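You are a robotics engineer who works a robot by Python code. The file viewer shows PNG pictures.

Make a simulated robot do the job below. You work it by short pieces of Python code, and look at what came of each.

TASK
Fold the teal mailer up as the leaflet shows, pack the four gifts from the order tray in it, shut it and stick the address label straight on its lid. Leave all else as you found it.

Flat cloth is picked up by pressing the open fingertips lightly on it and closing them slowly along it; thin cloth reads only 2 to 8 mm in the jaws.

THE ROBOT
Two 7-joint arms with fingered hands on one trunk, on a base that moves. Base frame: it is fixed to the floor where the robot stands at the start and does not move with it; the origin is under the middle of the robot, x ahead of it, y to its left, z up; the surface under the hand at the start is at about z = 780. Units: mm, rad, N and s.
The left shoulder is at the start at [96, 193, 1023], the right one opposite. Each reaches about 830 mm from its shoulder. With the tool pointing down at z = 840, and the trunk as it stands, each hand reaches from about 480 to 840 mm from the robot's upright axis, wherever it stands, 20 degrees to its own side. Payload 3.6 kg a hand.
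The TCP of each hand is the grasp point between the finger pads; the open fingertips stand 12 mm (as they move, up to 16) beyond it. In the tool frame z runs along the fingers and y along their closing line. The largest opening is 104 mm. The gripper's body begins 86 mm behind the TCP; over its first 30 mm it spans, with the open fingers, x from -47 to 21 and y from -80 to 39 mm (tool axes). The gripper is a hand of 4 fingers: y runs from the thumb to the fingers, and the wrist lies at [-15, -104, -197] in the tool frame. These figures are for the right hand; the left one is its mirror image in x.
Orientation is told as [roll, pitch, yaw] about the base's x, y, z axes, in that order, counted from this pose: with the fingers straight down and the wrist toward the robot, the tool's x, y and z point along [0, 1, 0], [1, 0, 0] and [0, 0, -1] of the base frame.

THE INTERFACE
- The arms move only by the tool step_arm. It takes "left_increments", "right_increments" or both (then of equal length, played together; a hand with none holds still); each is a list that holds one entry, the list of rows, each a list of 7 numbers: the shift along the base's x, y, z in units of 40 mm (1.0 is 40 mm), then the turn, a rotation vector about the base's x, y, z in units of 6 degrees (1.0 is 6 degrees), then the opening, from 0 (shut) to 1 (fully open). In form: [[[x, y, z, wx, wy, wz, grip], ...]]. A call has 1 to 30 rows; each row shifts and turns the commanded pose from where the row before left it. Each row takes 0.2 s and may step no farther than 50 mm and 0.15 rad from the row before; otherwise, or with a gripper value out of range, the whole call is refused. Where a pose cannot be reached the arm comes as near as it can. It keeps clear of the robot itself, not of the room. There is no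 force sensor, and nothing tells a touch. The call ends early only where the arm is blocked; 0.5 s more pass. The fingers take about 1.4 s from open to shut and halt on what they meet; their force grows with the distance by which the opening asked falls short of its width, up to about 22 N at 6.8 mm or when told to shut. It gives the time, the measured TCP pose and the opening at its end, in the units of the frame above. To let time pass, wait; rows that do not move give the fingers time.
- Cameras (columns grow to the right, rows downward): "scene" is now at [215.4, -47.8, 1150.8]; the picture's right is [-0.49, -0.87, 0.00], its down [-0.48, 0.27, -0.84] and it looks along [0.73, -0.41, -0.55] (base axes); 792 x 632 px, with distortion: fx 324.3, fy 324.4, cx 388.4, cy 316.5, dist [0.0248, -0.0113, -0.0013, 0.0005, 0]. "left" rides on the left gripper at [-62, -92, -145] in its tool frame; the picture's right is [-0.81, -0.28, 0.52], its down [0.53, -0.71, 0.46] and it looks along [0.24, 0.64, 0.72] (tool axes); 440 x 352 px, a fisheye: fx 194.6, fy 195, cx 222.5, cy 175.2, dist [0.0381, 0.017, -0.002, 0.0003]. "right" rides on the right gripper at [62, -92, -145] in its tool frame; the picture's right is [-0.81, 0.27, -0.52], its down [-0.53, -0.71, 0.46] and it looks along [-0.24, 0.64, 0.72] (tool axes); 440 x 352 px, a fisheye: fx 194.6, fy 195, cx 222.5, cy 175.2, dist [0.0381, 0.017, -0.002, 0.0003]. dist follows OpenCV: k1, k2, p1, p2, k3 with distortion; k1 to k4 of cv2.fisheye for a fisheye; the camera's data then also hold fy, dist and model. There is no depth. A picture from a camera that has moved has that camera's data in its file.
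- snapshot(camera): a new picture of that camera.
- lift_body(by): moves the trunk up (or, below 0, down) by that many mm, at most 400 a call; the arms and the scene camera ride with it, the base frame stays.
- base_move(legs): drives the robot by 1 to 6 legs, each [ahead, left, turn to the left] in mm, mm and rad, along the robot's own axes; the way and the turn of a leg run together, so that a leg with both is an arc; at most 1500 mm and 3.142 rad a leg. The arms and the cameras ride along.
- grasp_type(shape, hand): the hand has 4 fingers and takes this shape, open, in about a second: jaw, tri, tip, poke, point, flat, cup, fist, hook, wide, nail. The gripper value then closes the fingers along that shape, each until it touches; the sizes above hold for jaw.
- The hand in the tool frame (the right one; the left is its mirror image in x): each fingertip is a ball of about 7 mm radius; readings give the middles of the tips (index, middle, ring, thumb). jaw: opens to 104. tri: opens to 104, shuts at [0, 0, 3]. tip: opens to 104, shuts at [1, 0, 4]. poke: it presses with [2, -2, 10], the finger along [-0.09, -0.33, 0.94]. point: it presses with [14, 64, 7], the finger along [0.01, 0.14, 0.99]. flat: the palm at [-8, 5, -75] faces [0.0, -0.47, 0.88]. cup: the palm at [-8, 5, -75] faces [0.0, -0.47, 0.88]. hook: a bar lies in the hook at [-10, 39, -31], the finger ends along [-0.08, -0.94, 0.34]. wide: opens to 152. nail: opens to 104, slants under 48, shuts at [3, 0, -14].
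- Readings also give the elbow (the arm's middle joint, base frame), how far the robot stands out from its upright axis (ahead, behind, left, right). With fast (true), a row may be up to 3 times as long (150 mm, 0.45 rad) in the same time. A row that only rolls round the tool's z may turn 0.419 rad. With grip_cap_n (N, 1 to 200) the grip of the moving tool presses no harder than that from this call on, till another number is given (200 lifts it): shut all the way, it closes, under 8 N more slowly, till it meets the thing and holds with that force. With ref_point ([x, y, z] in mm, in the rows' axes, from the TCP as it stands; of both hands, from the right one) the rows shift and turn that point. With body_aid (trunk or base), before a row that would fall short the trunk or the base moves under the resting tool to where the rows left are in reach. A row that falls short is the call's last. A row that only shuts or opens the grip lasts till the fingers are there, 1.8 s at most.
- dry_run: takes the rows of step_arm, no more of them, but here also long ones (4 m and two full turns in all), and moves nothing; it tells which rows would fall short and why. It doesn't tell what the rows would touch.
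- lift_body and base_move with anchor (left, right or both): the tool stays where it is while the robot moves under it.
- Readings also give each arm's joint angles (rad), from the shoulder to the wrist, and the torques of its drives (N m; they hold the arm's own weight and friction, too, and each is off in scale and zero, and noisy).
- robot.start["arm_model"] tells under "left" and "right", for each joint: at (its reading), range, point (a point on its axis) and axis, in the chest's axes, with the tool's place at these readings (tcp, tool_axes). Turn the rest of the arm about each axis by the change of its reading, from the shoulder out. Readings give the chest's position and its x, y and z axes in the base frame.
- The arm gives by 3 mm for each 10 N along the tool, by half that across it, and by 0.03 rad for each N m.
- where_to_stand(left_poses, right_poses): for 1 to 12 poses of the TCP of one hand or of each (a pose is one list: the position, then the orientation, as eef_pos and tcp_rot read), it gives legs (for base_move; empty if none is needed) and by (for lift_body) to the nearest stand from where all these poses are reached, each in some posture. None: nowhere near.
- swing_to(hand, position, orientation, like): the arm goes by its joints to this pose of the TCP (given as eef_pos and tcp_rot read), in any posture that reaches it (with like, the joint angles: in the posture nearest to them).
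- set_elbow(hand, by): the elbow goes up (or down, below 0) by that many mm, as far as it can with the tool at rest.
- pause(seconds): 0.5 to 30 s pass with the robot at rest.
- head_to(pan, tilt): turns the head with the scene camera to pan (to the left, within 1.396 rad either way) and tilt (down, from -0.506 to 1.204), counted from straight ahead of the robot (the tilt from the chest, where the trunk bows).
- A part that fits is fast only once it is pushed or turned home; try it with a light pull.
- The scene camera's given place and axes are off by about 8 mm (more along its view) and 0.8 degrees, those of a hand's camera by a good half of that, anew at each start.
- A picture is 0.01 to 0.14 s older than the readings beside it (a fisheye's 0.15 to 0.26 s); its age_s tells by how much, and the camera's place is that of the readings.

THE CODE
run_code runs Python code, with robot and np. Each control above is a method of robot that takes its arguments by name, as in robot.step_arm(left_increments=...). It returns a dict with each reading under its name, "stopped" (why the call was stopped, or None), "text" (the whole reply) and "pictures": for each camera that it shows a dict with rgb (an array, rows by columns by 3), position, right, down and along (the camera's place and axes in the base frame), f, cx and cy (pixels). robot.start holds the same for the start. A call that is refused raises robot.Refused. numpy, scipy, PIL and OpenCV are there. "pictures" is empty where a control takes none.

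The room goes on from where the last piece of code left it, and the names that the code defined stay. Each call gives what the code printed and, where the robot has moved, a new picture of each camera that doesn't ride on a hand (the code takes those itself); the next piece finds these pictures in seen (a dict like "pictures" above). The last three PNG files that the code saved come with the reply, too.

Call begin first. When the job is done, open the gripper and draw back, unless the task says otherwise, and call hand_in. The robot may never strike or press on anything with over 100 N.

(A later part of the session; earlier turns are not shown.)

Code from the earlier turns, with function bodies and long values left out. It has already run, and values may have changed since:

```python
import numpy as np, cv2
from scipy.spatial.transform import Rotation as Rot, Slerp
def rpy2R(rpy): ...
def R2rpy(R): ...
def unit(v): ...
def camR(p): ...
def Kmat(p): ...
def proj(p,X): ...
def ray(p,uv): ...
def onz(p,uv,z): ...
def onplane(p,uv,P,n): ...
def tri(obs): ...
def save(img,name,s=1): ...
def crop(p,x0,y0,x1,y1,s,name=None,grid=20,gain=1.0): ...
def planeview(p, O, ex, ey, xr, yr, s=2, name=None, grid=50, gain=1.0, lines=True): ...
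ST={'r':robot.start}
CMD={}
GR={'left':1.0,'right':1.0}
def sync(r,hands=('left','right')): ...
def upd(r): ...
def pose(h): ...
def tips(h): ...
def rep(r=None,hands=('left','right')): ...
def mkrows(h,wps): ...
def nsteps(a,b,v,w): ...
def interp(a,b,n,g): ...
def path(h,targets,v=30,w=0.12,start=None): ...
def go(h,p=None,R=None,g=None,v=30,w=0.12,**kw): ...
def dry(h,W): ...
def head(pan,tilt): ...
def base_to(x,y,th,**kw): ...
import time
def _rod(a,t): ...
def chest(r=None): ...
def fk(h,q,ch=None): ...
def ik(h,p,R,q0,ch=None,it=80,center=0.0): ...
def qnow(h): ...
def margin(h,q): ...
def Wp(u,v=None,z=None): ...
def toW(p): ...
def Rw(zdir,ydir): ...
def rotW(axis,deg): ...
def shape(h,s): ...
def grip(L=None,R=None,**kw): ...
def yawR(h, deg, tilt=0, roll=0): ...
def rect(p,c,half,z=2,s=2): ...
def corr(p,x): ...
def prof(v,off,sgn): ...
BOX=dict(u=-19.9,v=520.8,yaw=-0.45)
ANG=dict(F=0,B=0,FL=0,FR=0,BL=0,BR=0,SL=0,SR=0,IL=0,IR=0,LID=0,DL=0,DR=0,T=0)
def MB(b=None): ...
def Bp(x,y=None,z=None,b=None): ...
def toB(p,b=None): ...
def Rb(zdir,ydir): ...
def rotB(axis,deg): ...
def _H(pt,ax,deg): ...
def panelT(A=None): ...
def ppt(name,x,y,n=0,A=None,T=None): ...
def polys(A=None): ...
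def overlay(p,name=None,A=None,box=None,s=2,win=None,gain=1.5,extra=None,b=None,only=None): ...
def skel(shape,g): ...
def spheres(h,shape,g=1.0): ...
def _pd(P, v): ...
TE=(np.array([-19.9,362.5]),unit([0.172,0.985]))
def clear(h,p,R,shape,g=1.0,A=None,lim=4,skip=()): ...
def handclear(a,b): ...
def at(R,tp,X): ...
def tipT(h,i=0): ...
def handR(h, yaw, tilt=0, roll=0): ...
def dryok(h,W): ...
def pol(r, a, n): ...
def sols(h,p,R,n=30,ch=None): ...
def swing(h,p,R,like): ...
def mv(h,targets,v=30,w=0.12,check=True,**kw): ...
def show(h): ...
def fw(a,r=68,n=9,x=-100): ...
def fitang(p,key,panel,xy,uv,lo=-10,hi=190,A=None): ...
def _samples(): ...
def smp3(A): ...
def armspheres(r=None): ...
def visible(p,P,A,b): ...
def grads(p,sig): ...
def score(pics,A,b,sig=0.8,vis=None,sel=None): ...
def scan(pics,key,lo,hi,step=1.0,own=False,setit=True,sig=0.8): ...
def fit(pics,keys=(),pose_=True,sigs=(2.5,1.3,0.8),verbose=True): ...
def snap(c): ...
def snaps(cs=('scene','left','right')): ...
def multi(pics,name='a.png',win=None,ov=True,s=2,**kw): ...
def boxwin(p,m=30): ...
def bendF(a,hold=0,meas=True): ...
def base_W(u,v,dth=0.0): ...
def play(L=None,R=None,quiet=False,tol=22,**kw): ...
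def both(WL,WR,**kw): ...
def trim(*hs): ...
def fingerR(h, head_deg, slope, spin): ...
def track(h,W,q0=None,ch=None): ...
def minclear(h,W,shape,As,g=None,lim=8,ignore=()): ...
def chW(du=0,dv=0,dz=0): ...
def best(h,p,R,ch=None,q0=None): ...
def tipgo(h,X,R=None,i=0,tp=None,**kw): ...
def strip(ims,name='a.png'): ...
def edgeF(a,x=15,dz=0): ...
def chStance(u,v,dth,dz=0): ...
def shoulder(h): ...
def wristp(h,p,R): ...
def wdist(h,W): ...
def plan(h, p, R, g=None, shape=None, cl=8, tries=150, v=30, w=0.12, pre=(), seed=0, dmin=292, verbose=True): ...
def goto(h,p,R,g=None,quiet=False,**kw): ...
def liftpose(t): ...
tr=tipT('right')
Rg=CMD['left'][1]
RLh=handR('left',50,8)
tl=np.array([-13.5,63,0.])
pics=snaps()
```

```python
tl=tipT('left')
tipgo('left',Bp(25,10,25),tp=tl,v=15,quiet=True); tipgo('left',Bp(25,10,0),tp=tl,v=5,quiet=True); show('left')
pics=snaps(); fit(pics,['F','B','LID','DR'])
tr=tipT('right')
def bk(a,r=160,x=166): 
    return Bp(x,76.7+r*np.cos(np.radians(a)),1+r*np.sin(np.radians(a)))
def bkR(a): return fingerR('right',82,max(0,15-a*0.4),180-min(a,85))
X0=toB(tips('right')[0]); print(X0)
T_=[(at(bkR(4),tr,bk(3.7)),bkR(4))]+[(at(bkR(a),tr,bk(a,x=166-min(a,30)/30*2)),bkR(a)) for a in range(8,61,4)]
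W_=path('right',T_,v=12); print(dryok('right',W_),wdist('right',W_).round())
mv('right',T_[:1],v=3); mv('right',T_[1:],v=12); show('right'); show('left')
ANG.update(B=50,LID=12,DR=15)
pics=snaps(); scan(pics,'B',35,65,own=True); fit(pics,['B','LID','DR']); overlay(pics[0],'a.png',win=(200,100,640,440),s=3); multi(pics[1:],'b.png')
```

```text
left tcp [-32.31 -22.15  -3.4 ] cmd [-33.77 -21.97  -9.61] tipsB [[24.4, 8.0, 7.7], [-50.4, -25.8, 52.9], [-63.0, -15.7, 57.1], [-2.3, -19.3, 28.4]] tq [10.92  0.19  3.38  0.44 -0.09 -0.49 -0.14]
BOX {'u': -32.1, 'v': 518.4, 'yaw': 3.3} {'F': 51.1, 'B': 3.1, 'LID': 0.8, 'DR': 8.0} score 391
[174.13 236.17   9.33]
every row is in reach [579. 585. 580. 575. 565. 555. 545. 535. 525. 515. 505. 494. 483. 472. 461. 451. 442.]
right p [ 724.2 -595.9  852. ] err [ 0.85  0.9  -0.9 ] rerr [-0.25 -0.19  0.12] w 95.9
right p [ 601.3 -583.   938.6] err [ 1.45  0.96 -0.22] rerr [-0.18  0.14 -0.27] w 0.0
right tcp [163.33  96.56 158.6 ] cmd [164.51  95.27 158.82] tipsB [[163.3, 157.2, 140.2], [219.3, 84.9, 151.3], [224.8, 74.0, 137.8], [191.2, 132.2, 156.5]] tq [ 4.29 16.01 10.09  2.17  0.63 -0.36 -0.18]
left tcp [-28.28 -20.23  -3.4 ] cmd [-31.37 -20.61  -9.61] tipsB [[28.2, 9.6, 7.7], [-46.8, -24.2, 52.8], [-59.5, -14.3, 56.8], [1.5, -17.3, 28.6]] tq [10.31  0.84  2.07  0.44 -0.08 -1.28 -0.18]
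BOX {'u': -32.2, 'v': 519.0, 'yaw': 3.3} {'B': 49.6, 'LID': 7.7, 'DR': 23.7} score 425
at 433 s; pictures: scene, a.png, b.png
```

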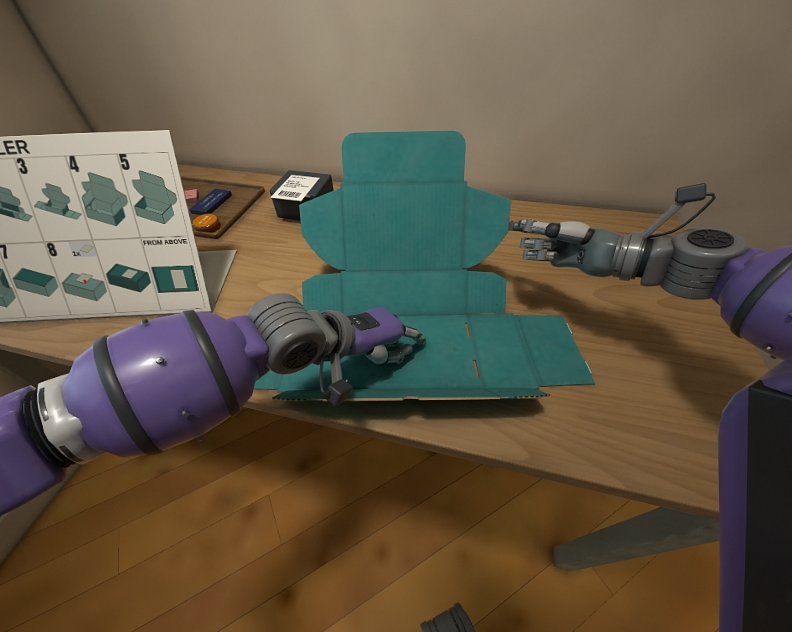

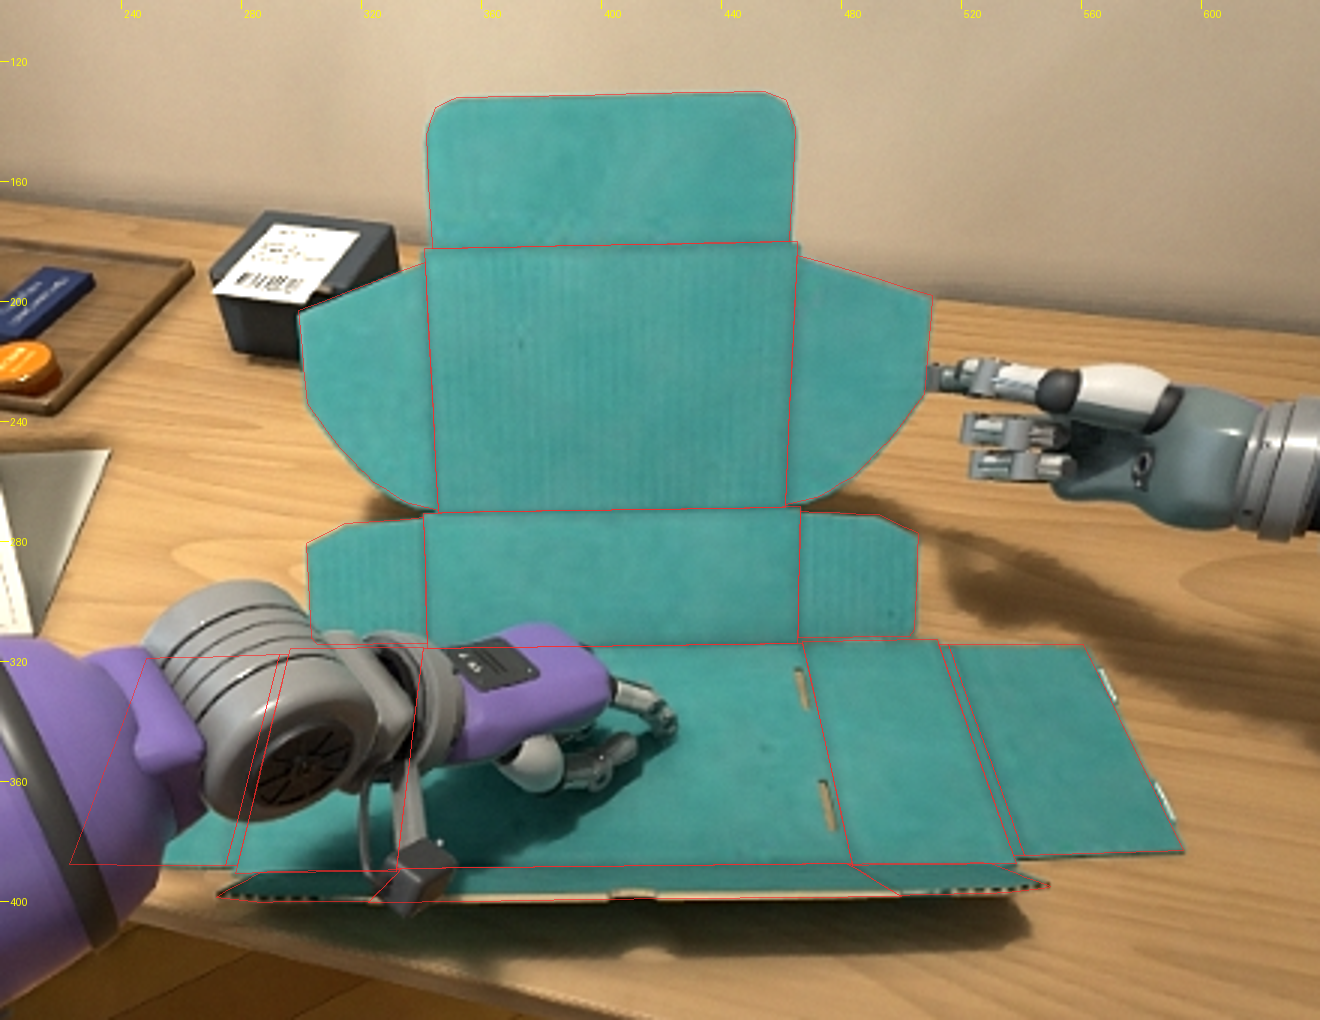

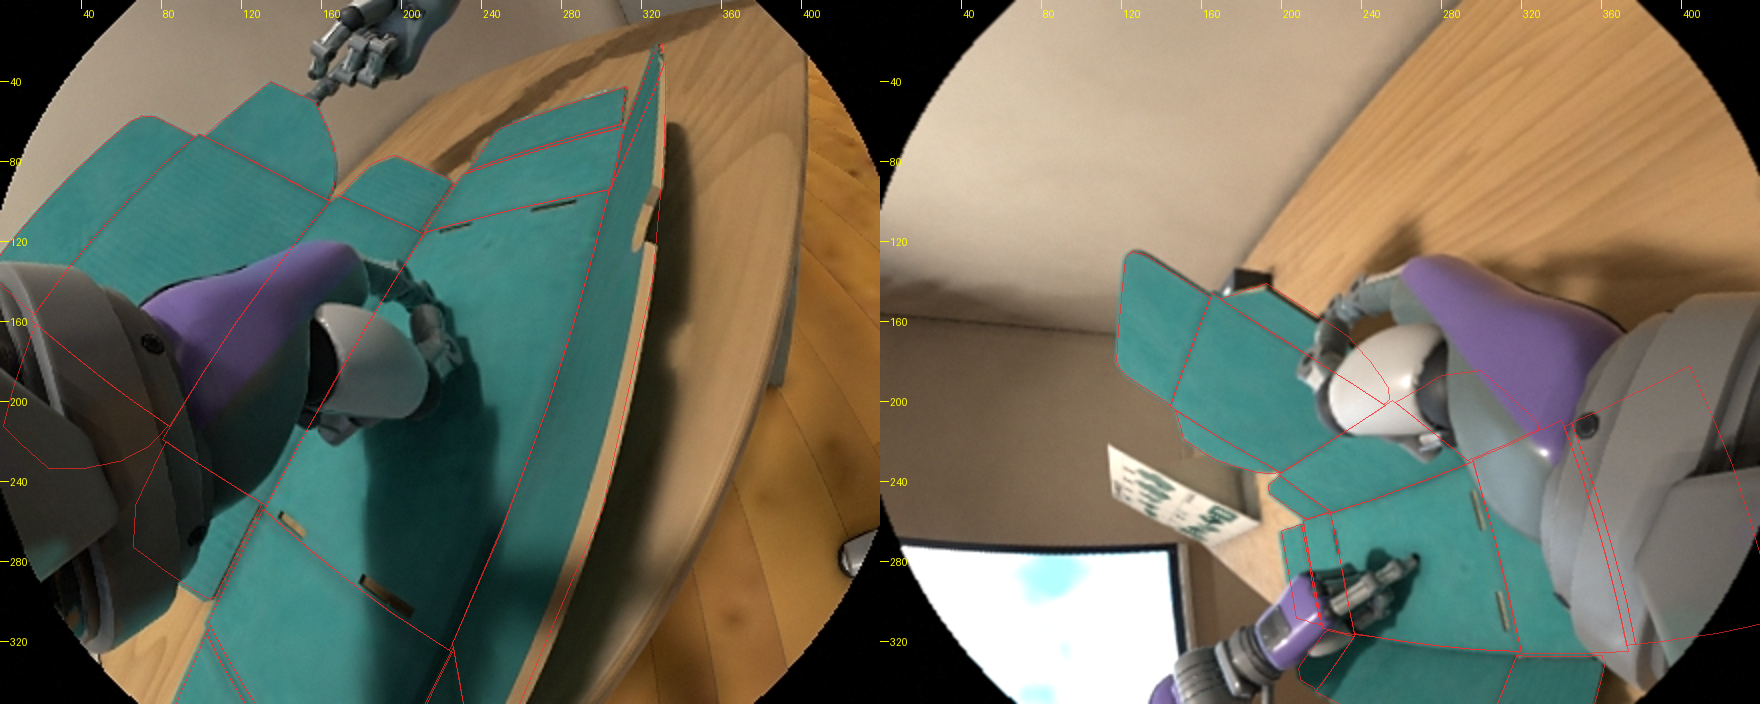

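```python
mv('right',[(at(bkR(a),tr,bk(a,x=162)),bkR(a)) for a in range(64,101,4)],v=12); show('right')
ANG.update(B=88,LID=10,DR=27)
pics=snaps(); scan(pics,'B',70,100,own=True); fit(pics,['B','LID','DR']); overlay(pics[0],'a.png',win=(200,40,640,440),s=2)
mv('right',[(at(bkR(85),tr,bk(a,x=162+max(0,60-a))),bkR(85)) for a in range(95,39,-5)],v=12); trim('right')
ANG.update(B=58,LID=0,DR=5)
pics=snaps(); scan(pics,'B',45,80,own=True); scan(pics,'LID',-10,15); fit(pics,['B','LID','DR','DL','T']); overlay(pics[0],'b.png',win=(200,40,640,440),s=2)
```

```text
right p [ 493.7 -565.6  928.6] err [ 1.78 -0.83 -1.75] rerr [-0.09 -0.18 -0.11] w 96.0
right tcp [162.72 -13.04 148.6 ] cmd [162.17 -14.93 150.35] tipsB [[162.8, 49.6, 157.6], [219.2, -21.0, 140.3], [225.6, -25.2, 123.8], [190.1, 19.9, 163.4]] tq [ 0.09 11.16  7.72  3.9   0.71 -0.37 -0.17]
BOX {'u': -32.0, 'v': 518.3, 'yaw': 3.2} {'B': 85.0, 'LID': 10.8, 'DR': 34.5} score 487
right p [ 636.8 -608.5  874.4] err [ 0.55 -0.53 -1.22] rerr [-0.09 -0.18  0.08] w 0.2
BOX {'u': -32.6, 'v': 518.9, 'yaw': 3.2} {'B': 44.0, 'LID': 4.6, 'DR': 15.0, 'DL': 2.0, 'T': -2.8} score 429
at 442 s; pictures: scene, a.png, b.png
```

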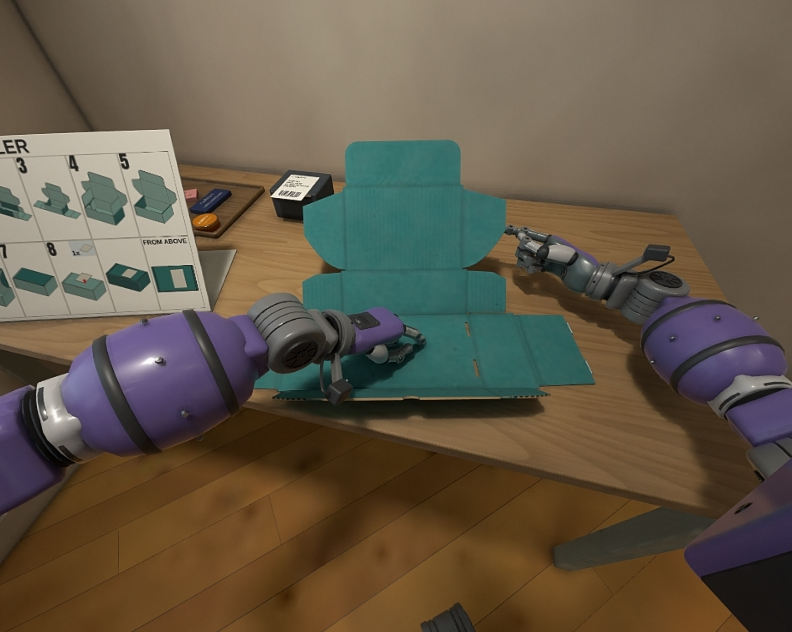

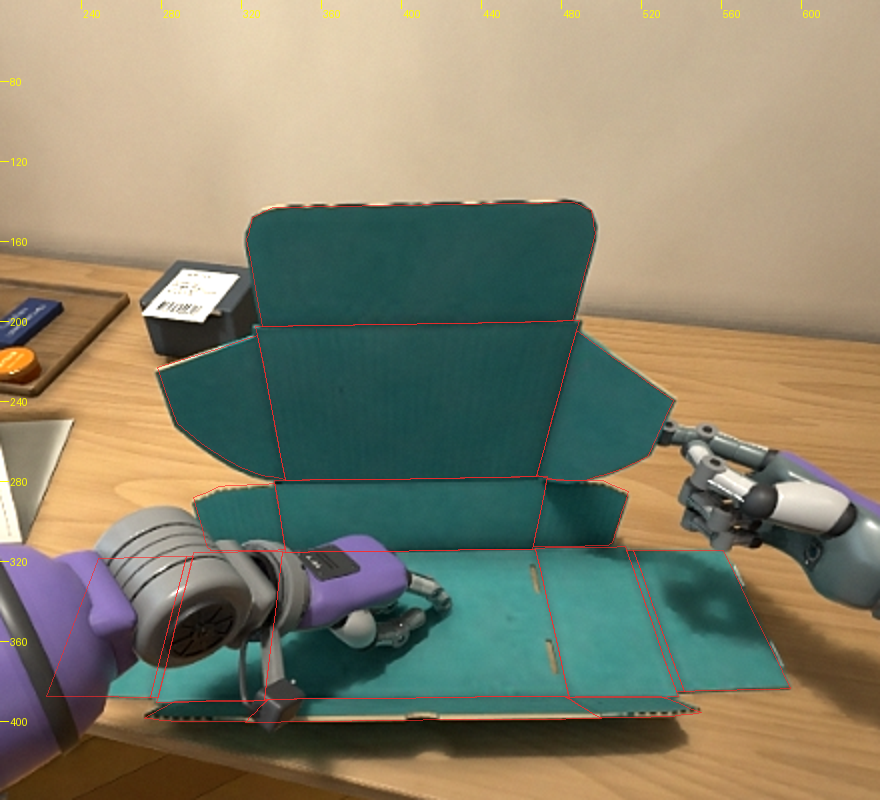

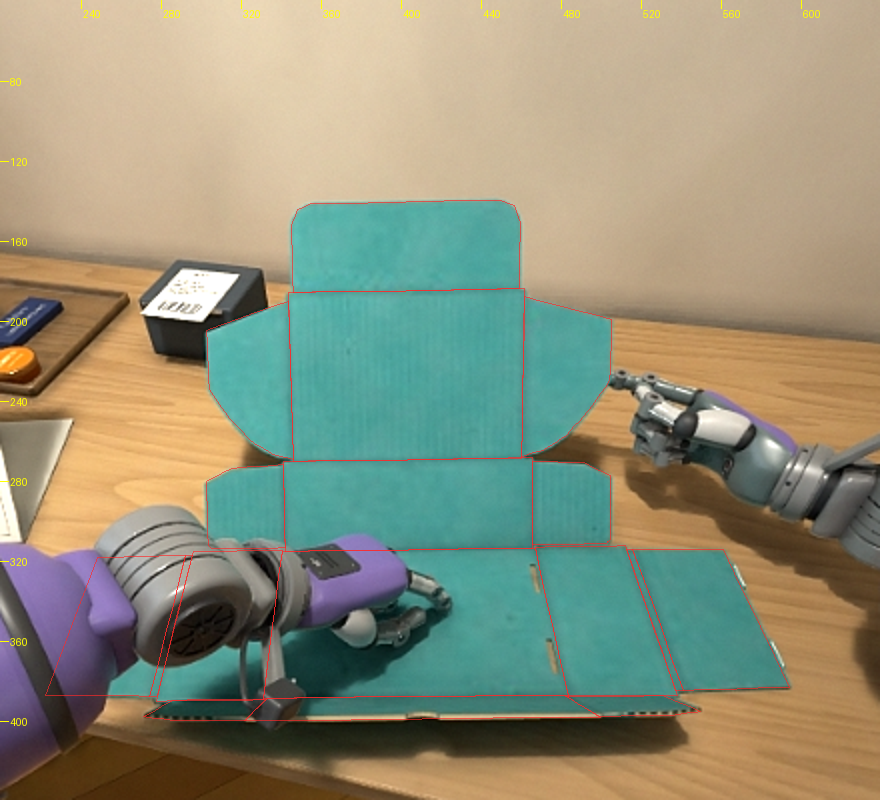

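```python
lib8=r'''
class Scene:
    def __init__(s,A):
        s.pl=polys(A); s.k=list(s.pl); M=8; V=[];N=[]
        for k in s.k:
            v=s.pl[k]; N.append(unit(np.cross(v[1]-v[0],v[2]-v[1]))); V.append(np.concatenate([v,np.repeat(v[-1:],M-len(v),0)]))
        s.V=np.array(V); s.N=np.array(N); s.E=np.roll(s.V,-1,1)-s.V; s.EE=np.maximum((s.E**2).sum(2),1e-9); s.I=np.cross(s.N[:,None],s.E)
    def dist(s,P):
        D=P[:,None,None,:]-s.V[None]; ins=((D*s.I).sum(3)>=-1e-9).all(2); t=np.clip((D*s.E).sum(3)/s.EE,0,1)
        de=np.sqrt(((D-t[...,None]*s.E)**2).sum(3).min(2)); dn=np.abs((D[:,:,0]*s.N).sum(2))
        return np.where(ins,dn,de)-1
def tabled(Pw):
    w=toW(Pw); e=-((w[:,:2]-TE[0])@TE[1])
    return np.hypot(np.maximum(e,0),np.maximum(np.maximum(w[:,2],-40-w[:,2]),0))+np.minimum(0,np.maximum(e,w[:,2]))
def evalpose(h,S,nm,p,R,sc,soft,other=None):
    Pw=p+S[:,:3]@R.T; d=np.c_[sc.dist(toB(Pw)),tabled(Pw)]-S[:,3:]
    d=d+soft[:,None]
    if other is not None: d=np.c_[d,(np.linalg.norm(Pw[:,None]-other[None,:,:3],axis=2)-other[None,:,3]).min(1)-S[:,3]-10]
    i,j=np.unravel_index(np.argmin(d),d.shape); return float(d[i,j]),nm[i],(sc.k+['table','other'])[j]
def handsph(h,p=None,R=None,shape=None,g=None):
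    S,_=spheres(h,shape or ST['r'][h+'_shape'],GR[h] if g is None else g); p=CMD[h][0] if p is None else p; R=CMD[h][1] if R is None else R
    return np.c_[p+S[:,:3]@R.T,S[:,3]]
def softvec(nm,fingers=('index',)):
    out=[]
    for i,n in enumerate(nm):
        v=0
        for f in fingers:
            if n==f+'_tip': v=100
            elif n==f+'2': v=[9,11,13,100][i-nm.index(f+'2')]
            elif n==f+'1': v=[2,4,6,8][i-nm.index(f+'1')]
        out.append(v)
    return np.array(out,float)
def osearch(h,shape,keys,R0s,g=1.0,tp=None,ch=None,other=None,n=250,cap=12,spread=0.5,seed=0,fingers=('index',),wr=(275,585),pull=3.0):
    # keys: list of (tip position, angles); one orientation for all keys
    S,nm=spheres(h,shape,g); soft=softvec(nm,fingers); tp=S[nm.index(fingers[0]+'_tip'),:3] if tp is None else tp
    scs=[Scene(A) for _,A in keys]; sh=fk(h,qnow(h),ch)[2][1]; rg=np.random.default_rng(seed)
    def f(R,R0):
        c=cap; pen=0
        for (X,_),sc in zip(keys,scs):
            p=at(R,tp,X); c=min(c,evalpose(h,S,nm,p,R,sc,soft,other)[0]); w=np.linalg.norm(wristp(h,p,R)-sh); pen=max(pen,wr[0]-w,w-wr[1])
        return c-0.3*pen-pull*np.linalg.norm(Rot.from_matrix(R@R0.T).as_rotvec())
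    out=[]
    for R0 in (R0s if isinstance(R0s,list) else [R0s]):
        Rb_,fb=R0,f(R0,R0)
        for k in range(n):
            R=Rot.from_rotvec(rg.normal(0,spread*(1-k/n)**2+0.02,3)).as_matrix()@Rb_; fr=f(R,R0)
            if fr>fb: Rb_,fb=R,fr
        ev=min(evalpose(h,S,nm,at(Rb_,tp,X),Rb_,sc,soft,other) for (X,_),sc in zip(keys,scs))
        out.append((round(fb,1),Rb_,ev,[round(np.linalg.norm(wristp(h,at(Rb_,tp,X),Rb_)-sh)) for X,_ in keys]))
    return sorted(out,key=lambda o:-o[0])
def descR(R):
    M=MB().T@R; return 'z'+str(M[:,2].round(2))+' y'+str(M[:,1].round(2))
def pathclear(h,shape,W,As,fingers=('index',),other=None,g=None):
    out=[]
    for i,w in enumerate(W):
        S,nm=spheres(h,shape,w[2] if g is None else g); e=evalpose(h,S,nm,w[0],w[1],Scene(As[i] if isinstance(As,list) else As),softvec(nm,fingers),other); out.append((round(e[0],1),i)+e[1:])
    return sorted(out)[:3]
def slerpK(ks,Rs_,a): return Slerp(ks,Rot.from_matrix(np.array(Rs_)))(float(np.clip(a,ks[0],ks[-1]))).as_matrix()
'''
open('lib8.py','w').write(lib8); exec(lib8)
def bw(a,x=100,r=70,n=8.5): 
    o=pol(r,a,n); return Bp(x,76.7+o[0],o[1])
ch=chStance(30,90,0.5); oth=handsph('left')
t0=time.time(); KB={}
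for a in (44,70,100,128):
    res=osearch('right','point',[(bw(a),{'B':a})],[rotB((1,0,0),(a-90)*0.6)@handR('right',100,25)],ch=ch,other=oth,tp=tr)
    o=res[0]; KB[a]=o[1]; print(a,o[0],descR(o[1]),o[2],o[3],best('right',at(o[1],tr,bw(a)),o[1],ch))
print(time.time()-t0)
print([evalpose('left',*spheres('left','point'),*CMD['left'],Scene({'B':a,'LID':3}),softvec(spheres('left','point')[1])) for a in (110,120,128,135)])
```

```text
44 2.5 z[-0.09  0.27 -0.96] y[-0.83  0.51  0.23] (5.554120233530021, 'index2', 'B') [351] ((np.float64(0.0), array([ 0.84,  1.66, -0.94,  2.1 ,  0.4 , -0.16,  0.76]), array([430.49, 411.11, 365.77])), 0.42)
70 10.8 z[-0.15 -0.53 -0.83] y[-0.96 -0.13  0.25] (12.055084882043833, 'thumb_tip', 'BR') [580] ((np.float64(0.0), array([ 1.47,  0.91, -0.99,  0.74,  2.21, -1.8 , -1.38]), array([279.51, 517.3 , 246.26])), 0.21)
100 11.4 z[-0.38 -0.1  -0.92] y[-0.85 -0.35  0.39] (12.066737381262733, 'thumb_tip', 'BR') [505] ((np.float64(0.0), array([ 1.  ,  1.2 , -0.63,  1.35,  2.33, -1.39, -1.74]), array([374.36, 454.41, 252.28])), 0.53)
128 11.5 z[-0.32  0.25 -0.91] y[-0.9  -0.39  0.21] (12.146524150725355, 'thumb_tip', 'BR') [409] ((np.float64(0.0), array([ 1.24,  1.59, -1.19,  1.85,  2.55, -0.77, -2.06]), array([427.22, 416.38, 348.91])), 0.31)
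4.006536483764648
[(11.500211853165638, 'index2', 'base'), (6.770972291804043, 'wrist', 'DL'), (-19.0222939603795, 'wrist', 'DL'), (-36.79031439660041, 'flange', 'DL')]
at 442 s; pictures: none, as the robot has not moved
```

```python
KB={}
for a,r_,R0_ in [(44,112,rotB((1,0,0),-35)@handR('right',100,25)),(44,112,rotB((1,0,0),-25)@fingerR('right',100,15,60)),(44,112,fingerR('right',110,10,30)),(60,100,rotB((1,0,0),-25)@handR('right',100,25))]:
    o=osearch('right','point',[(bw(a,92,r_,7),{'B':a})],[R0_],ch=ch,other=oth,tp=tr,spread=0.2,pull=6)[0]
    print(a,o[0],descR(o[1]),o[2],o[3],best('right',at(o[1],tr,bw(a,92,r_)),o[1],ch)); KB[len(KB)]=o[1]
for X in [(25,-5),(25,10),(0,-10)]:
    o=osearch('left','point',[(Bp(*X,8),{'B':136,'LID':8}),(Bp(*X,8),{'B':110})],[handR('left',35,15)],ch=ch,tp=tl,spread=0.2,pull=6)[0]
    print(X,o[0],descR(o[1]),o[2],o[3],best('left',at(o[1],tl,Bp(*X,8)),o[1],ch)); KB[X]=o[1]
```

```text
44 2.0 z[-0.61 -0.45 -0.65] y[-0.79  0.34  0.51] (3.6499106177723704, 'thumb_tip', 'DR') [585] ((np.float64(0.0), array([ 1.15,  0.85, -0.49,  0.66,  2.34, -1.65, -1.27]), array([291.66, 484.4 , 196.22])), 0.35)
44 -2.6 z[-0.63  0.28 -0.72] y[0.08 0.95 0.3 ] (3.061068020264038, 'index2', 'LID') [316] ((np.float64(0.0), array([-0.04,  1.18, -0.05,  2.23, -0.32, -0.55,  2.15]), array([434.9 , 349.65, 239.39])), 0.28)
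44 3.1 z[-0.76 -0.34 -0.55] y[-0.65  0.39  0.66] (4.961270155689858, 'thumb_tip', 'DR') [583] ((np.float64(0.0), array([ 0.99,  0.78, -0.27,  0.69,  2.39, -1.62, -1.36]), array([291.77, 461.54, 167.08])), 0.39)
60 9.0 z[-0.54 -0.45 -0.72] y[-0.82  0.09  0.56] (9.826602725797912, 'thumb_tip', 'DR') [584] ((np.float64(0.0), array([ 1.23,  0.86, -0.61,  0.67,  2.34, -1.76, -1.46]), array([286.83, 494.99, 208.77])), 0.25)
(25, -5) -2.3 z[ 0.01  0.28 -0.96] y[0.39 0.88 0.26] (-0.8086854088428215, 'thumb1', 'F') [333, 333] ((np.float64(0.0), array([ 0.88,  0.33, -1.21,  2.17, -0.04, -1.18,  0.5 ]), array([-297.05,  128.56,   75.19])), 0.34)
(25, 10) 2.3 z[-0.09  0.31 -0.95] y[0.25 0.93 0.28] (4.871604915742559, 'wrist', 'T') [348, 348] ((np.float64(0.0), array([ 0.82,  0.21, -1.24,  2.11, -0.3 , -1.31,  0.59]), array([-255.02,  132.23,   61.45])), 0.4)
(0, -10) 2.7 z[ 0.16  0.21 -0.97] y[0.55 0.79 0.26] (2.774737707574907, 'flange', 'DL') [344, 344] ((np.float64(0.0), array([ 1.  ,  0.52, -1.13,  2.12,  0.46, -0.91,  0.27]), array([-358.1 ,  124.05,  109.09])), 0.39)
at 442 s; pictures: none, as the robot has not moved
```

```python
HK={}
for X in [(0,-50),(-40,-50),(-70,-45),(-100,-35)]:
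  for R0_ in [handR('left',80,35),handR('left',55,10),fingerR('left',85,35,50)]:
    o=osearch('left','point',[(Bp(*X,8),{'B':138,'LID':8}),(Bp(*X,8),{'B':110})],[R0_],ch=ch,tp=tl,spread=0.2,pull=5,n=160)[0]
    print(X,o[0],descR(o[1]),o[2],o[3],best('left',at(o[1],tl,Bp(*X,8)),o[1],ch)[1]); HK[len(HK)]=(X,o[1])
```

```text
(0, -50) -3.4 z[ 0.42  0.32 -0.85] y[0.88 0.1  0.47] (-2.0006891207689215, 'thumb1', 'F') [434, 434] 0.78
(0, -50) -9.6 z[ 0.18 -0.   -0.98] y[0.62 0.78 0.12] (-8.114927715910671, 'thumb1', 'F') [334, 334] 0.35
(0, -50) -8.6 z[ 0.44 -0.17 -0.88] y[0.6  0.78 0.15] (-6.478378788440338, 'thumb1', 'F') [380, 380] 0.54
(-40, -50) -0.0 z[ 0.37  0.2  -0.91] y[0.89 0.21 0.41] (1.1341607417921296, 'middle2', 'SL') [434, 434] 0.78
(-40, -50) -4.9 z[ 0.06  0.05 -1.  ] y[0.7  0.71 0.07] (-3.8553450944726038, 'flange', 'DL') [330, 330] 0.33
(-40, -50) -4.8 z[ 0.13 -0.13 -0.98] y[ 0.46  0.88 -0.05] (-0.9412516227667922, 'flange', 'DL') [321, 321] 0.3
(-70, -45) -0.0 z[ 0.35  0.09 -0.93] y[0.84 0.4  0.35] (1.70571611464535, 'thumb1', 'FL') [428, 428] 0.76
(-70, -45) 3.9 z[ 0.35 -0.17 -0.92] y[0.73 0.67 0.16] (5.759959473409992, 'thumb1', 'FL') [413, 413] 0.68
(-70, -45) 3.4 z[ 0.36 -0.2  -0.91] y[0.69 0.71 0.11] (6.014273651337817, 'ring1', 'SL') [407, 407] 0.66
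(-100, -35) 1.2 z[ 0.32  0.41 -0.85] y[0.89 0.18 0.42] (3.163045786433777, 'ring0', 'DL') [436, 436] 0.79
(-100, -35) 4.7 z[ 0.33 -0.04 -0.94] y[0.74 0.63 0.23] (5.925850126008104, 'palm', 'DL') [418, 418] 0.71
(-100, -35) 4.4 z[ 0.37 -0.16 -0.92] y[0.58 0.81 0.1 ] (6.933188719293369, 'palm', 'DL') [396, 396] 0.61
at 442 s; pictures: none, as the robot has not moved
```

```python
mv('left',[(CMD['left'][0]+[0,0,25],None)],v=8,quiet=True); trim('left')
mv('left',[(at(RLh,tl,Bp(-20,-60,150)),None)])
mv('right',[(CMD['right'][0]+MB()@np.array([50,0,10]),None)]); 
Rn=rotB((1,0,0),-15)@handR('right',85,25)
goto('right',at(Rn,tr,Bp(260,60,120)),Rn)
base_W(30,90,0.5)
shape('left','jaw'); head(-0.42,0.85)
pics=snaps(); fit(pics,['F','B','LID','DR','DL','T'])
RHl=handR('left',88); pHl=Bp(38,-22,13)
print(best('left',pHl,RHl)); S,nm=spheres('left','jaw')
for A in [{'B':100,'LID':0},{'B':118,'LID':-25},{'B':118,'LID':-30}]:
    print(A,clear('left',pHl,RHl,'jaw',A=A,lim=12))
```

```text
left p [ 454.2 -314.9  921.9] err [ 1.34 -0.56  1.4 ] rerr [ 0.06 -0.1   0.02] w 0.1
right p [ 630.  -656.3  884.1] err [ 1.01  1.59 -0.3 ] rerr [-0.12 -0.04  0.18] w 0.2
right p [ 543.3 -729.6  873.3] err [0.52 0.65 0.96] rerr [-0.    0.03 -0.05] w 0.2
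base None [98.7, -378.4, 0.284]
BOX {'u': -32.3, 'v': 517.7, 'yaw': 3.2} {'F': 53.6, 'B': 44.0, 'LID': 3.9, 'DR': 13.8, 'DL': 2.9, 'T': -1.5} score 414
((np.float64(0.0), array([ 1.59,  0.1 , -1.44,  1.56,  1.44, -1.09, -0.65]), array([-309.95,  305.57,  207.74])), 0.5)
{'B': 100, 'LID': 0} {'base': ('middle_tip', 0.0), 'LID': ('wrist', -3.3), 'T': ('wrist', -1.7), 'DL': ('wrist', 10.5), 'table': ('middle_tip', 2.0)}
{'B': 118, 'LID': -25} {'base': ('middle_tip', 0.0), 'LID': ('wrist', -12.1), 'T': ('wrist', -10.3), 'DL': ('wrist', 3.9), 'table': ('middle_tip', 2.0)}
{'B': 118, 'LID': -30} {'base': ('middle_tip', 0.0), 'LID': ('wrist', -0.3), 'T': ('wrist', 2.2), 'table': ('middle_tip', 2.0)}
at 453 s; pictures: scene
```

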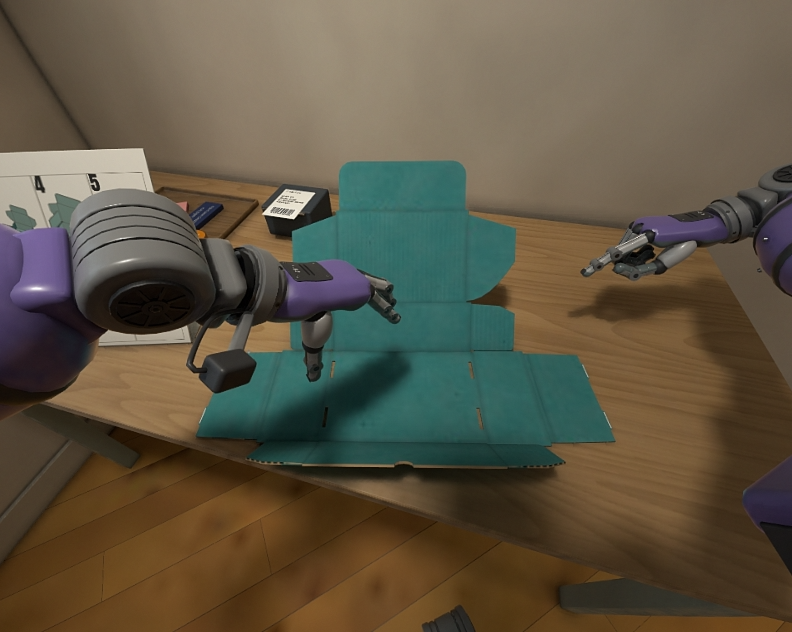

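```python
goto('left',pHl+[0,0,40],RHl)
mv('left',[(pHl+[0,0,6],RHl)],v=12,quiet=True); mv('left',[(pHl-[0,0,6],RHl)],v=3,quiet=True); show('left')
tr=tipT('right'); oth=handsph('left')
keysB=[44,60,80,100,120]; rB=[118,104,76,72,70]; xB=[92,92,98,98,98]; RB=[]; Rprev=KB[2]
for a,r_,x_ in zip(keysB,rB,xB):
    A={'B':a,'LID':4 if a<=100 else -28}
    if RB: Rprev=rotB((1,0,0),(a-keysB[len(RB)-1])*0.7)@RB[-1]
    o=osearch('right','point',[(bw(a,x_,r_,8),A)],[Rprev],other=oth,tp=tr,spread=0.12,pull=8,cap=8,wr=(275,588))[0]; RB.append(o[1])
    print(a,o[0],descR(o[1]),o[2],o[3])
def bpose(a,n=8,dx=0):
    R=slerpK(keysB,RB,a); return (at(R,tr,bw(a,np.interp(a,keysB,xB)+dx,np.interp(a,keysB,rB),n)),R,1.0)
Win=[bpose(44,22,dx) for dx in range(130,-1,-13)]
print(pathclear('right','point',Win,ANG),wdist('right',Win).round())
Aa=list(range(44,121,4)); Warc=[bpose(a) for a in Aa]
print(pathclear('right','point',Warc,[{'B':a,'LID':4 if a<=96 else 100-a-(a-100)*0.5} for a in Aa],other=oth))
W0=plan('right',Win[0][0],Win[0][1]); print(dryok('right',W0+Win+Warc))
```

```text
left p [ 504.1 -442.8  834.1] err [ 1.38 -2.29  1.1 ] rerr [ 0.19  0.15 -0.24] w 99.0
left tcp [ 36.35 -21.17  12.6 ] cmd [ 38. -22.   7.] tipsB [[94.7, -25.3, 11.2], [93.7, -9.3, 10.0], [94.8, 9.8, 13.6], [-23.1, -24.5, 9.6]] tq [10.91  0.82  2.73 -0.04 -0.5  -0.2   0.01]
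44 6.0 z[-0.76 -0.37 -0.54] y[-0.65  0.4   0.64] (6.343545559944831, 'thumb_tip', 'DR') [588]
60 7.3 z[-0.73 -0.32 -0.6 ] y[-0.67  0.21  0.71] (8.023619387421519, 'thumb_tip', 'DR') [573]
80 6.5 z[-0.7  -0.27 -0.66] y[-0.65 -0.12  0.75] (8.01101913048764, 'thumb_tip', 'BR') [577]
100 7.9 z[-0.7  -0.1  -0.71] y[-0.65 -0.31  0.69] (8.023082914646114, 'thumb_tip', 'BR') [542]
120 7.9 z[-0.69  0.07 -0.72] y[-0.66 -0.47  0.59] (7.988555857840824, 'thumb_tip', 'BR') [506]
[(-1.4, 0, 'wrist', 'table'), (-1.4, 1, 'wrist', 'table'), (-1.4, 2, 'wrist', 'table')] [650. 644. 638. 633. 628. 623. 618. 613. 609. 605. 601.]
[(6.0, 7, 'thumb_tip', 'BR'), (6.3, 0, 'thumb_tip', 'DR'), (6.6, 8, 'thumb_tip', 'BR')]
Traceback (most recent call last):
  File "code63", line 17, in <module>
    W0=plan('right',Win[0][0],Win[0][1]); print(dryok('right',W0+Win+Warc))
RuntimeError: no path 0.6666666666666666{'DR': ('index_tip', 0.6, 12), 'table': ('ring2', -40.9, 18)}
at 457 s; pictures: scene
```

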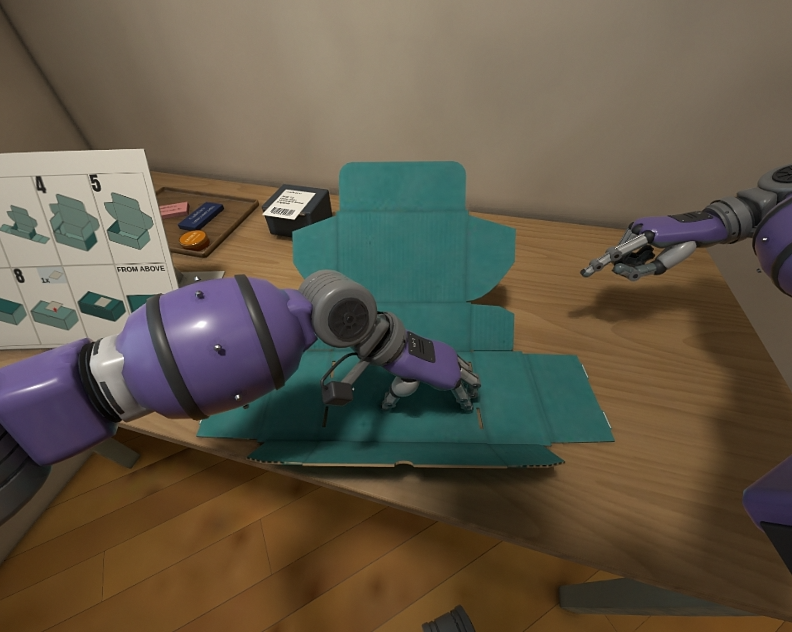

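```python
def keyplan(h,shape,keys,R0,other=None,tp=None,cap=7,spread=0.12,pull=8,wr=(275,588),n=200,verbose=True,g=1.0,fingers=('index',),ch=None):
    out=[]; R=R0
    for k in keys:
        X,A=k[0],k[1]; Rg_=k[2] if len(k)>2 and k[2] is not None else R
        o=osearch(h,shape,[(X,A)],[Rg_],other=other,tp=tp,spread=spread,pull=pull,cap=cap,wr=wr,n=n,g=g,fingers=fingers,ch=ch)[0]; R=o[1]; out.append((X,R,A))
        if verbose: print(toB(X).round(),descR(R),(round(o[2][0],1),)+o[2][1:],o[3])
    return out
def keypath(K,tp,v=10,w=0.1,g=1.0):
    W=[];As=[]
    for a,b in zip(K[:-1],K[1:]):
        n=nsteps(a[:2],b[:2],v,w)
        for k,(X,R,_) in enumerate(interp(a[:2],b[:2],n,g)):
            t=(k+1)/n; W.append((at(R,tp,X),R,g)); As.append({q:(1-t)*a[2].get(q,ANG[q])+t*b[2].get(q,ANG[q]) for q in set(a[2])|set(b[2])})
    return W,As
def on(panel,x,y,n,A): return (Bp(ppt(panel,x,y,-n,A=A)),A)
R0_=rotB((1,0,0),-15)@handR('right',80,40)
keys=[on('DR',205,232,20,dict(B=44,LID=4,DR=14))+(R0_,),on('DR',168,232,16,dict(B=44,LID=4,DR=14)),on('DR',168,232,9,dict(B=52,LID=6,DR=20)),on('DR',168,232,8,dict(B=64,LID=8,DR=26)),on('DR',168,232,8,dict(B=78,LID=10,DR=30)),
 on('DR',160,225,8,dict(B=80,LID=10,DR=30))+(RB[2],),on('DR',130,200,8,dict(B=81,LID=8,DR=20)),on('LID',98,172,8,dict(B=82,LID=5,DR=14)),on('B',98,150,8,dict(B=86,LID=4,DR=14))+(RB[2],),
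 on('B',98,149,8,dict(B=100,LID=0,DR=14))+(RB[3],),on('B',98,148,8,dict(B=110,LID=-16,DR=14)),on('B',98,147,8,dict(B=120,LID=-30,DR=14))+(RB[4],)]
K=keyplan('right','point',keys,R0_,other=oth,tp=tr)
Wk,As=keypath(K,tr); print(len(Wk),pathclear('right','point',Wk,As,other=oth))
W0=plan('right',at(K[0][1],tr,K[0][0]),K[0][1]); print(dryok('right',W0+Wk))
```

```text
[207. 181. 115.] z[-0.63 -0.09 -0.77] y[-0.75  0.29  0.59] (39.7, 'index2', 'DR') [573]
[170. 185. 112.] z[-0.63 -0.09 -0.77] y[-0.75  0.29  0.59] (11.4, 'index1', 'DR') [560]
[167. 155. 134.] z[-0.63 -0.09 -0.77] y[-0.75  0.29  0.59] (8.4, 'index2', 'DR') [526]
[165. 117. 150.] z[-0.63 -0.09 -0.77] y[-0.75  0.29  0.59] (11.4, 'index2', 'DR') [488]
[164.  73. 155.] z[-0.63 -0.09 -0.77] y[-0.75  0.29  0.59] (15.3, 'index2', 'DR') [451]
[157.  71. 148.] z[-0.7  -0.27 -0.66] y[-0.65 -0.12  0.75] (17.7, 'index2', 'DR') [543]
[131.  90. 123.] z[-0.7  -0.27 -0.66] y[-0.65 -0.12  0.75] (17.0, 'index2', 'DR') [559]
[98. 97. 95.] z[-0.7  -0.27 -0.66] y[-0.65 -0.12  0.75] (11.8, 'thumb2', 'BR') [567]
[98. 90. 74.] z[-0.7  -0.27 -0.66] y[-0.65 -0.12  0.75] (7.7, 'thumb_tip', 'BR') [571]
[98. 72. 74.] z[-0.7  -0.1  -0.71] y[-0.65 -0.31  0.69] (8.0, 'thumb_tip', 'BR') [542]
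[98. 60. 71.] z[-0.7  -0.1  -0.71] y[-0.65 -0.31  0.69] (7.3, 'thumb_tip', 'BR') [533]
[98. 48. 66.] z[-0.69  0.07 -0.72] y[-0.66 -0.47  0.59] (8.0, 'thumb_tip', 'BR') [506]
45 [(7.3, 41, 'thumb_tip', 'BR'), (7.5, 42, 'thumb_tip', 'BR'), (7.7, 36, 'thumb_tip', 'BR')]
every row is in reach
at 457 s; pictures: scene
```

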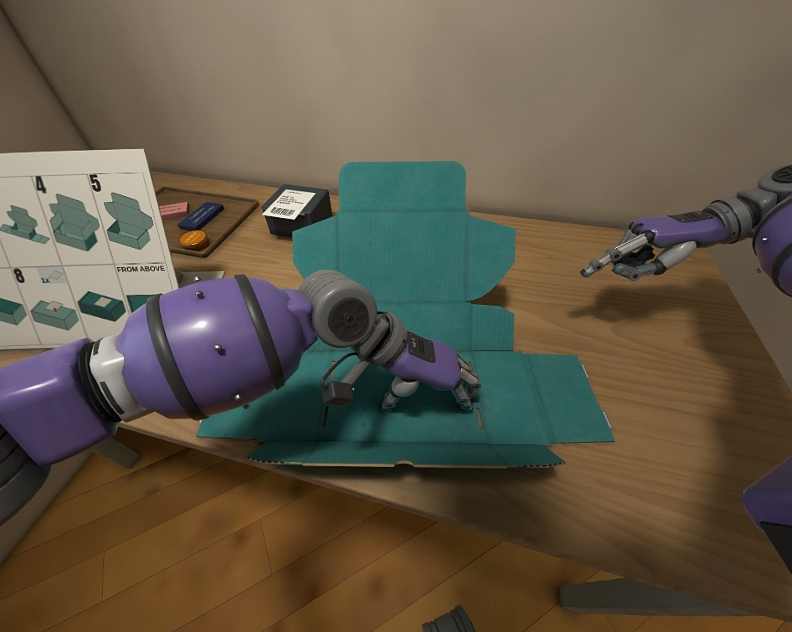

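```python
play(R=W0); trim('right'); tr=tipT('right'); print(tr)
Wk,As=keypath(K[:9],tr); play(R=path('right',[(at(K[0][1],tr,K[0][0]),K[0][1])])+Wk); show('right'); show('left')
ANG.update(B=86,LID=4,DR=14)
pics=snaps(); scan(pics,'B',70,100,own=True); scan(pics,'LID',-10,15); fit(pics,['B','LID','DR','BR']); overlay(pics[0],'a.png',win=(160,40,680,500),s=2); multi(pics[1:],'b.png')
```

```text
right p [ 664.4 -686.9  854.5] err [-0.25  0.69 -0.41] rerr [-0.11  0.    0.11] w 0.2
[14.3 62.8  0. ]
right p [ 621.  -559.8  809. ] err [ 1.93 -2.61  3.58] rerr [ 1.26  0.4  -0.37] w 0.2
right tcp [137.35 113.46  29.  ] cmd [135.07 111.14  25.42] tipsB [[99.5, 93.3, 82.4], [180.2, 137.6, 59.1], [182.1, 155.7, 59.6], [141.5, 100.3, 72.1]] tq [ 6.58  8.99  2.18  3.9  -0.1   0.   -0.13]
left tcp [ 37.16 -21.85  13.9 ] cmd [ 38. -22.   7.] tipsB [[95.5, -25.8, 12.9], [92.9, -8.1, 11.5], [95.5, 9.2, 15.3], [-18.5, -24.8, 10.9]] tq [11.   -0.11  2.17 -0.54 -0.61 -0.39 -0.04]
BOX {'u': -37.4, 'v': 510.2, 'yaw': 7.0} {'B': 89.0, 'LID': -5.1, 'DR': 11.2, 'BR': 0.1} score 315
at 467 s; pictures: scene, a.png, b.png
```

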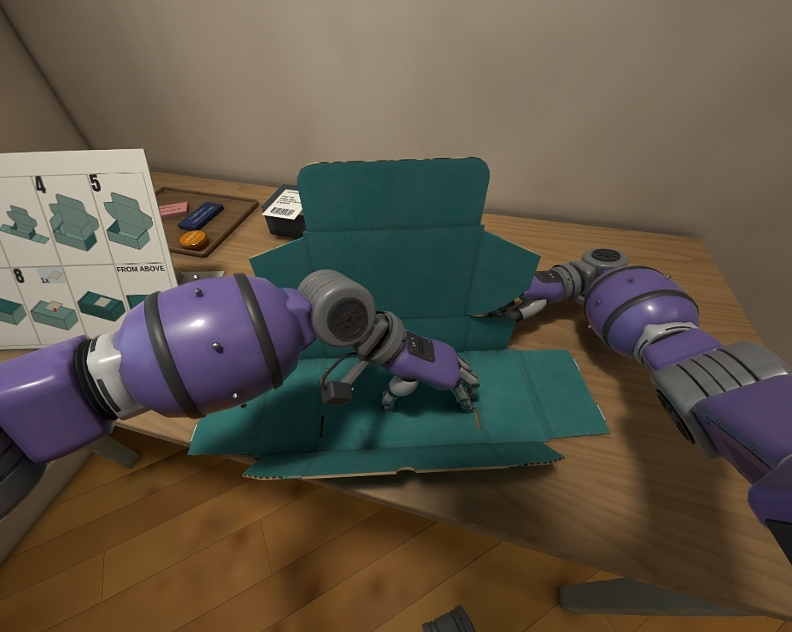

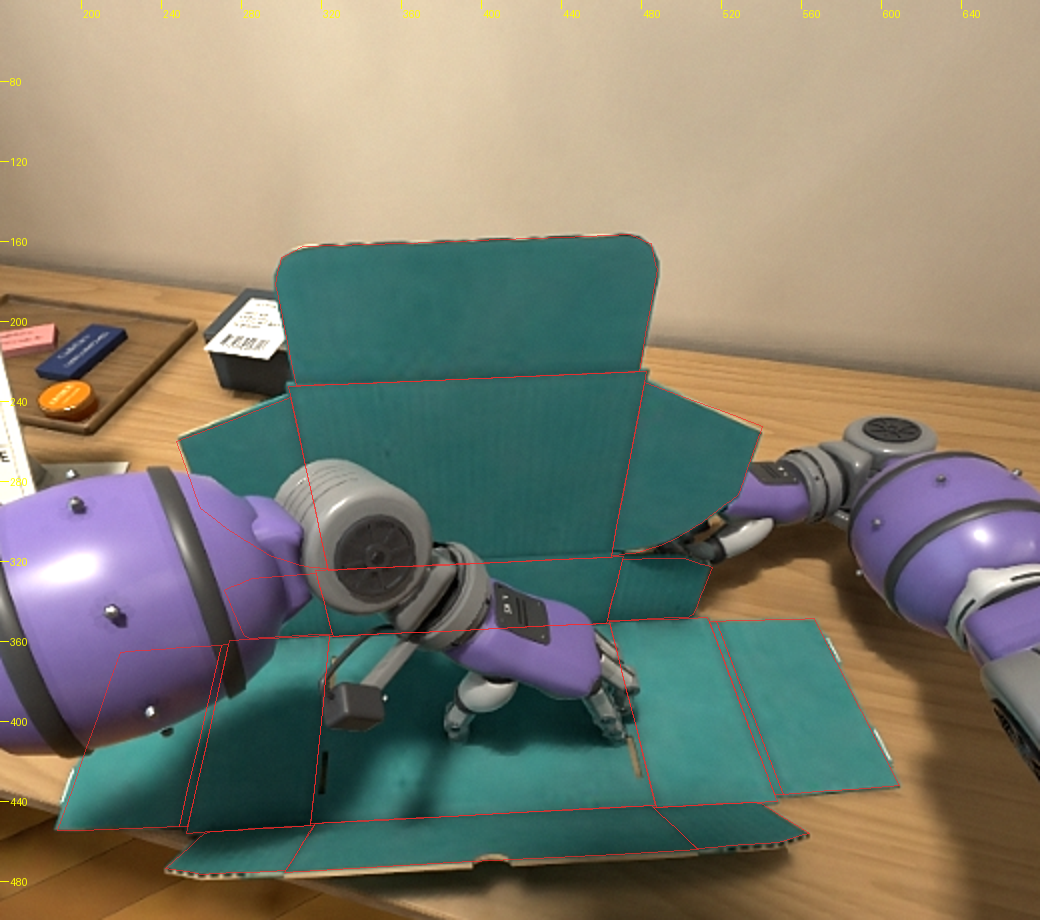

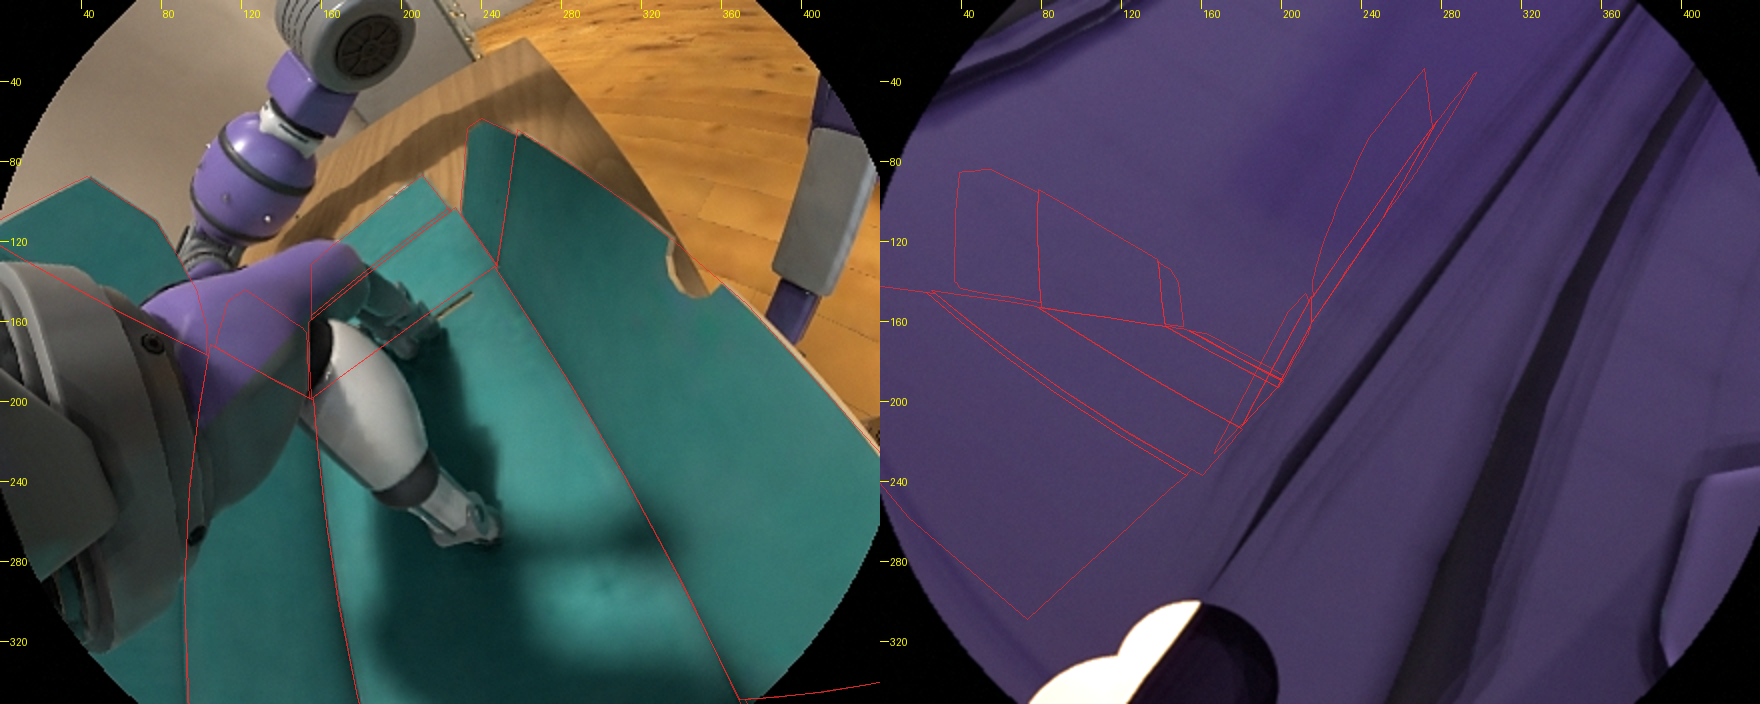

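```python
x,Rx,P,A=fk('right',qnow('right')); print(qnow('right')); print(toW(P).round()); print(toW(ST['r']['right_elbow']))
print(toB(tips('right')[0]), toB(CMD['right'][0]+CMD['right'][1]@tr))
crop(pics[0],480,200,792,480,4,'a.png',gain=1.5)
```

```text
[ 0.93  0.72 -0.01  0.82  2.12 -1.87 -1.7 ]
[[104. 215. 357.]
 [164. 248. 357.]
 [205. 301. 292.]
 [287. 450. 152.]
 [303. 537. 112.]
 [298. 729.  75.]
 [246. 710.  72.]]
[286.29 450.71 151.  ]
[111.35  93.45  82.35] [109.59  90.02  73.56]
at 467 s; pictures: a.png
```

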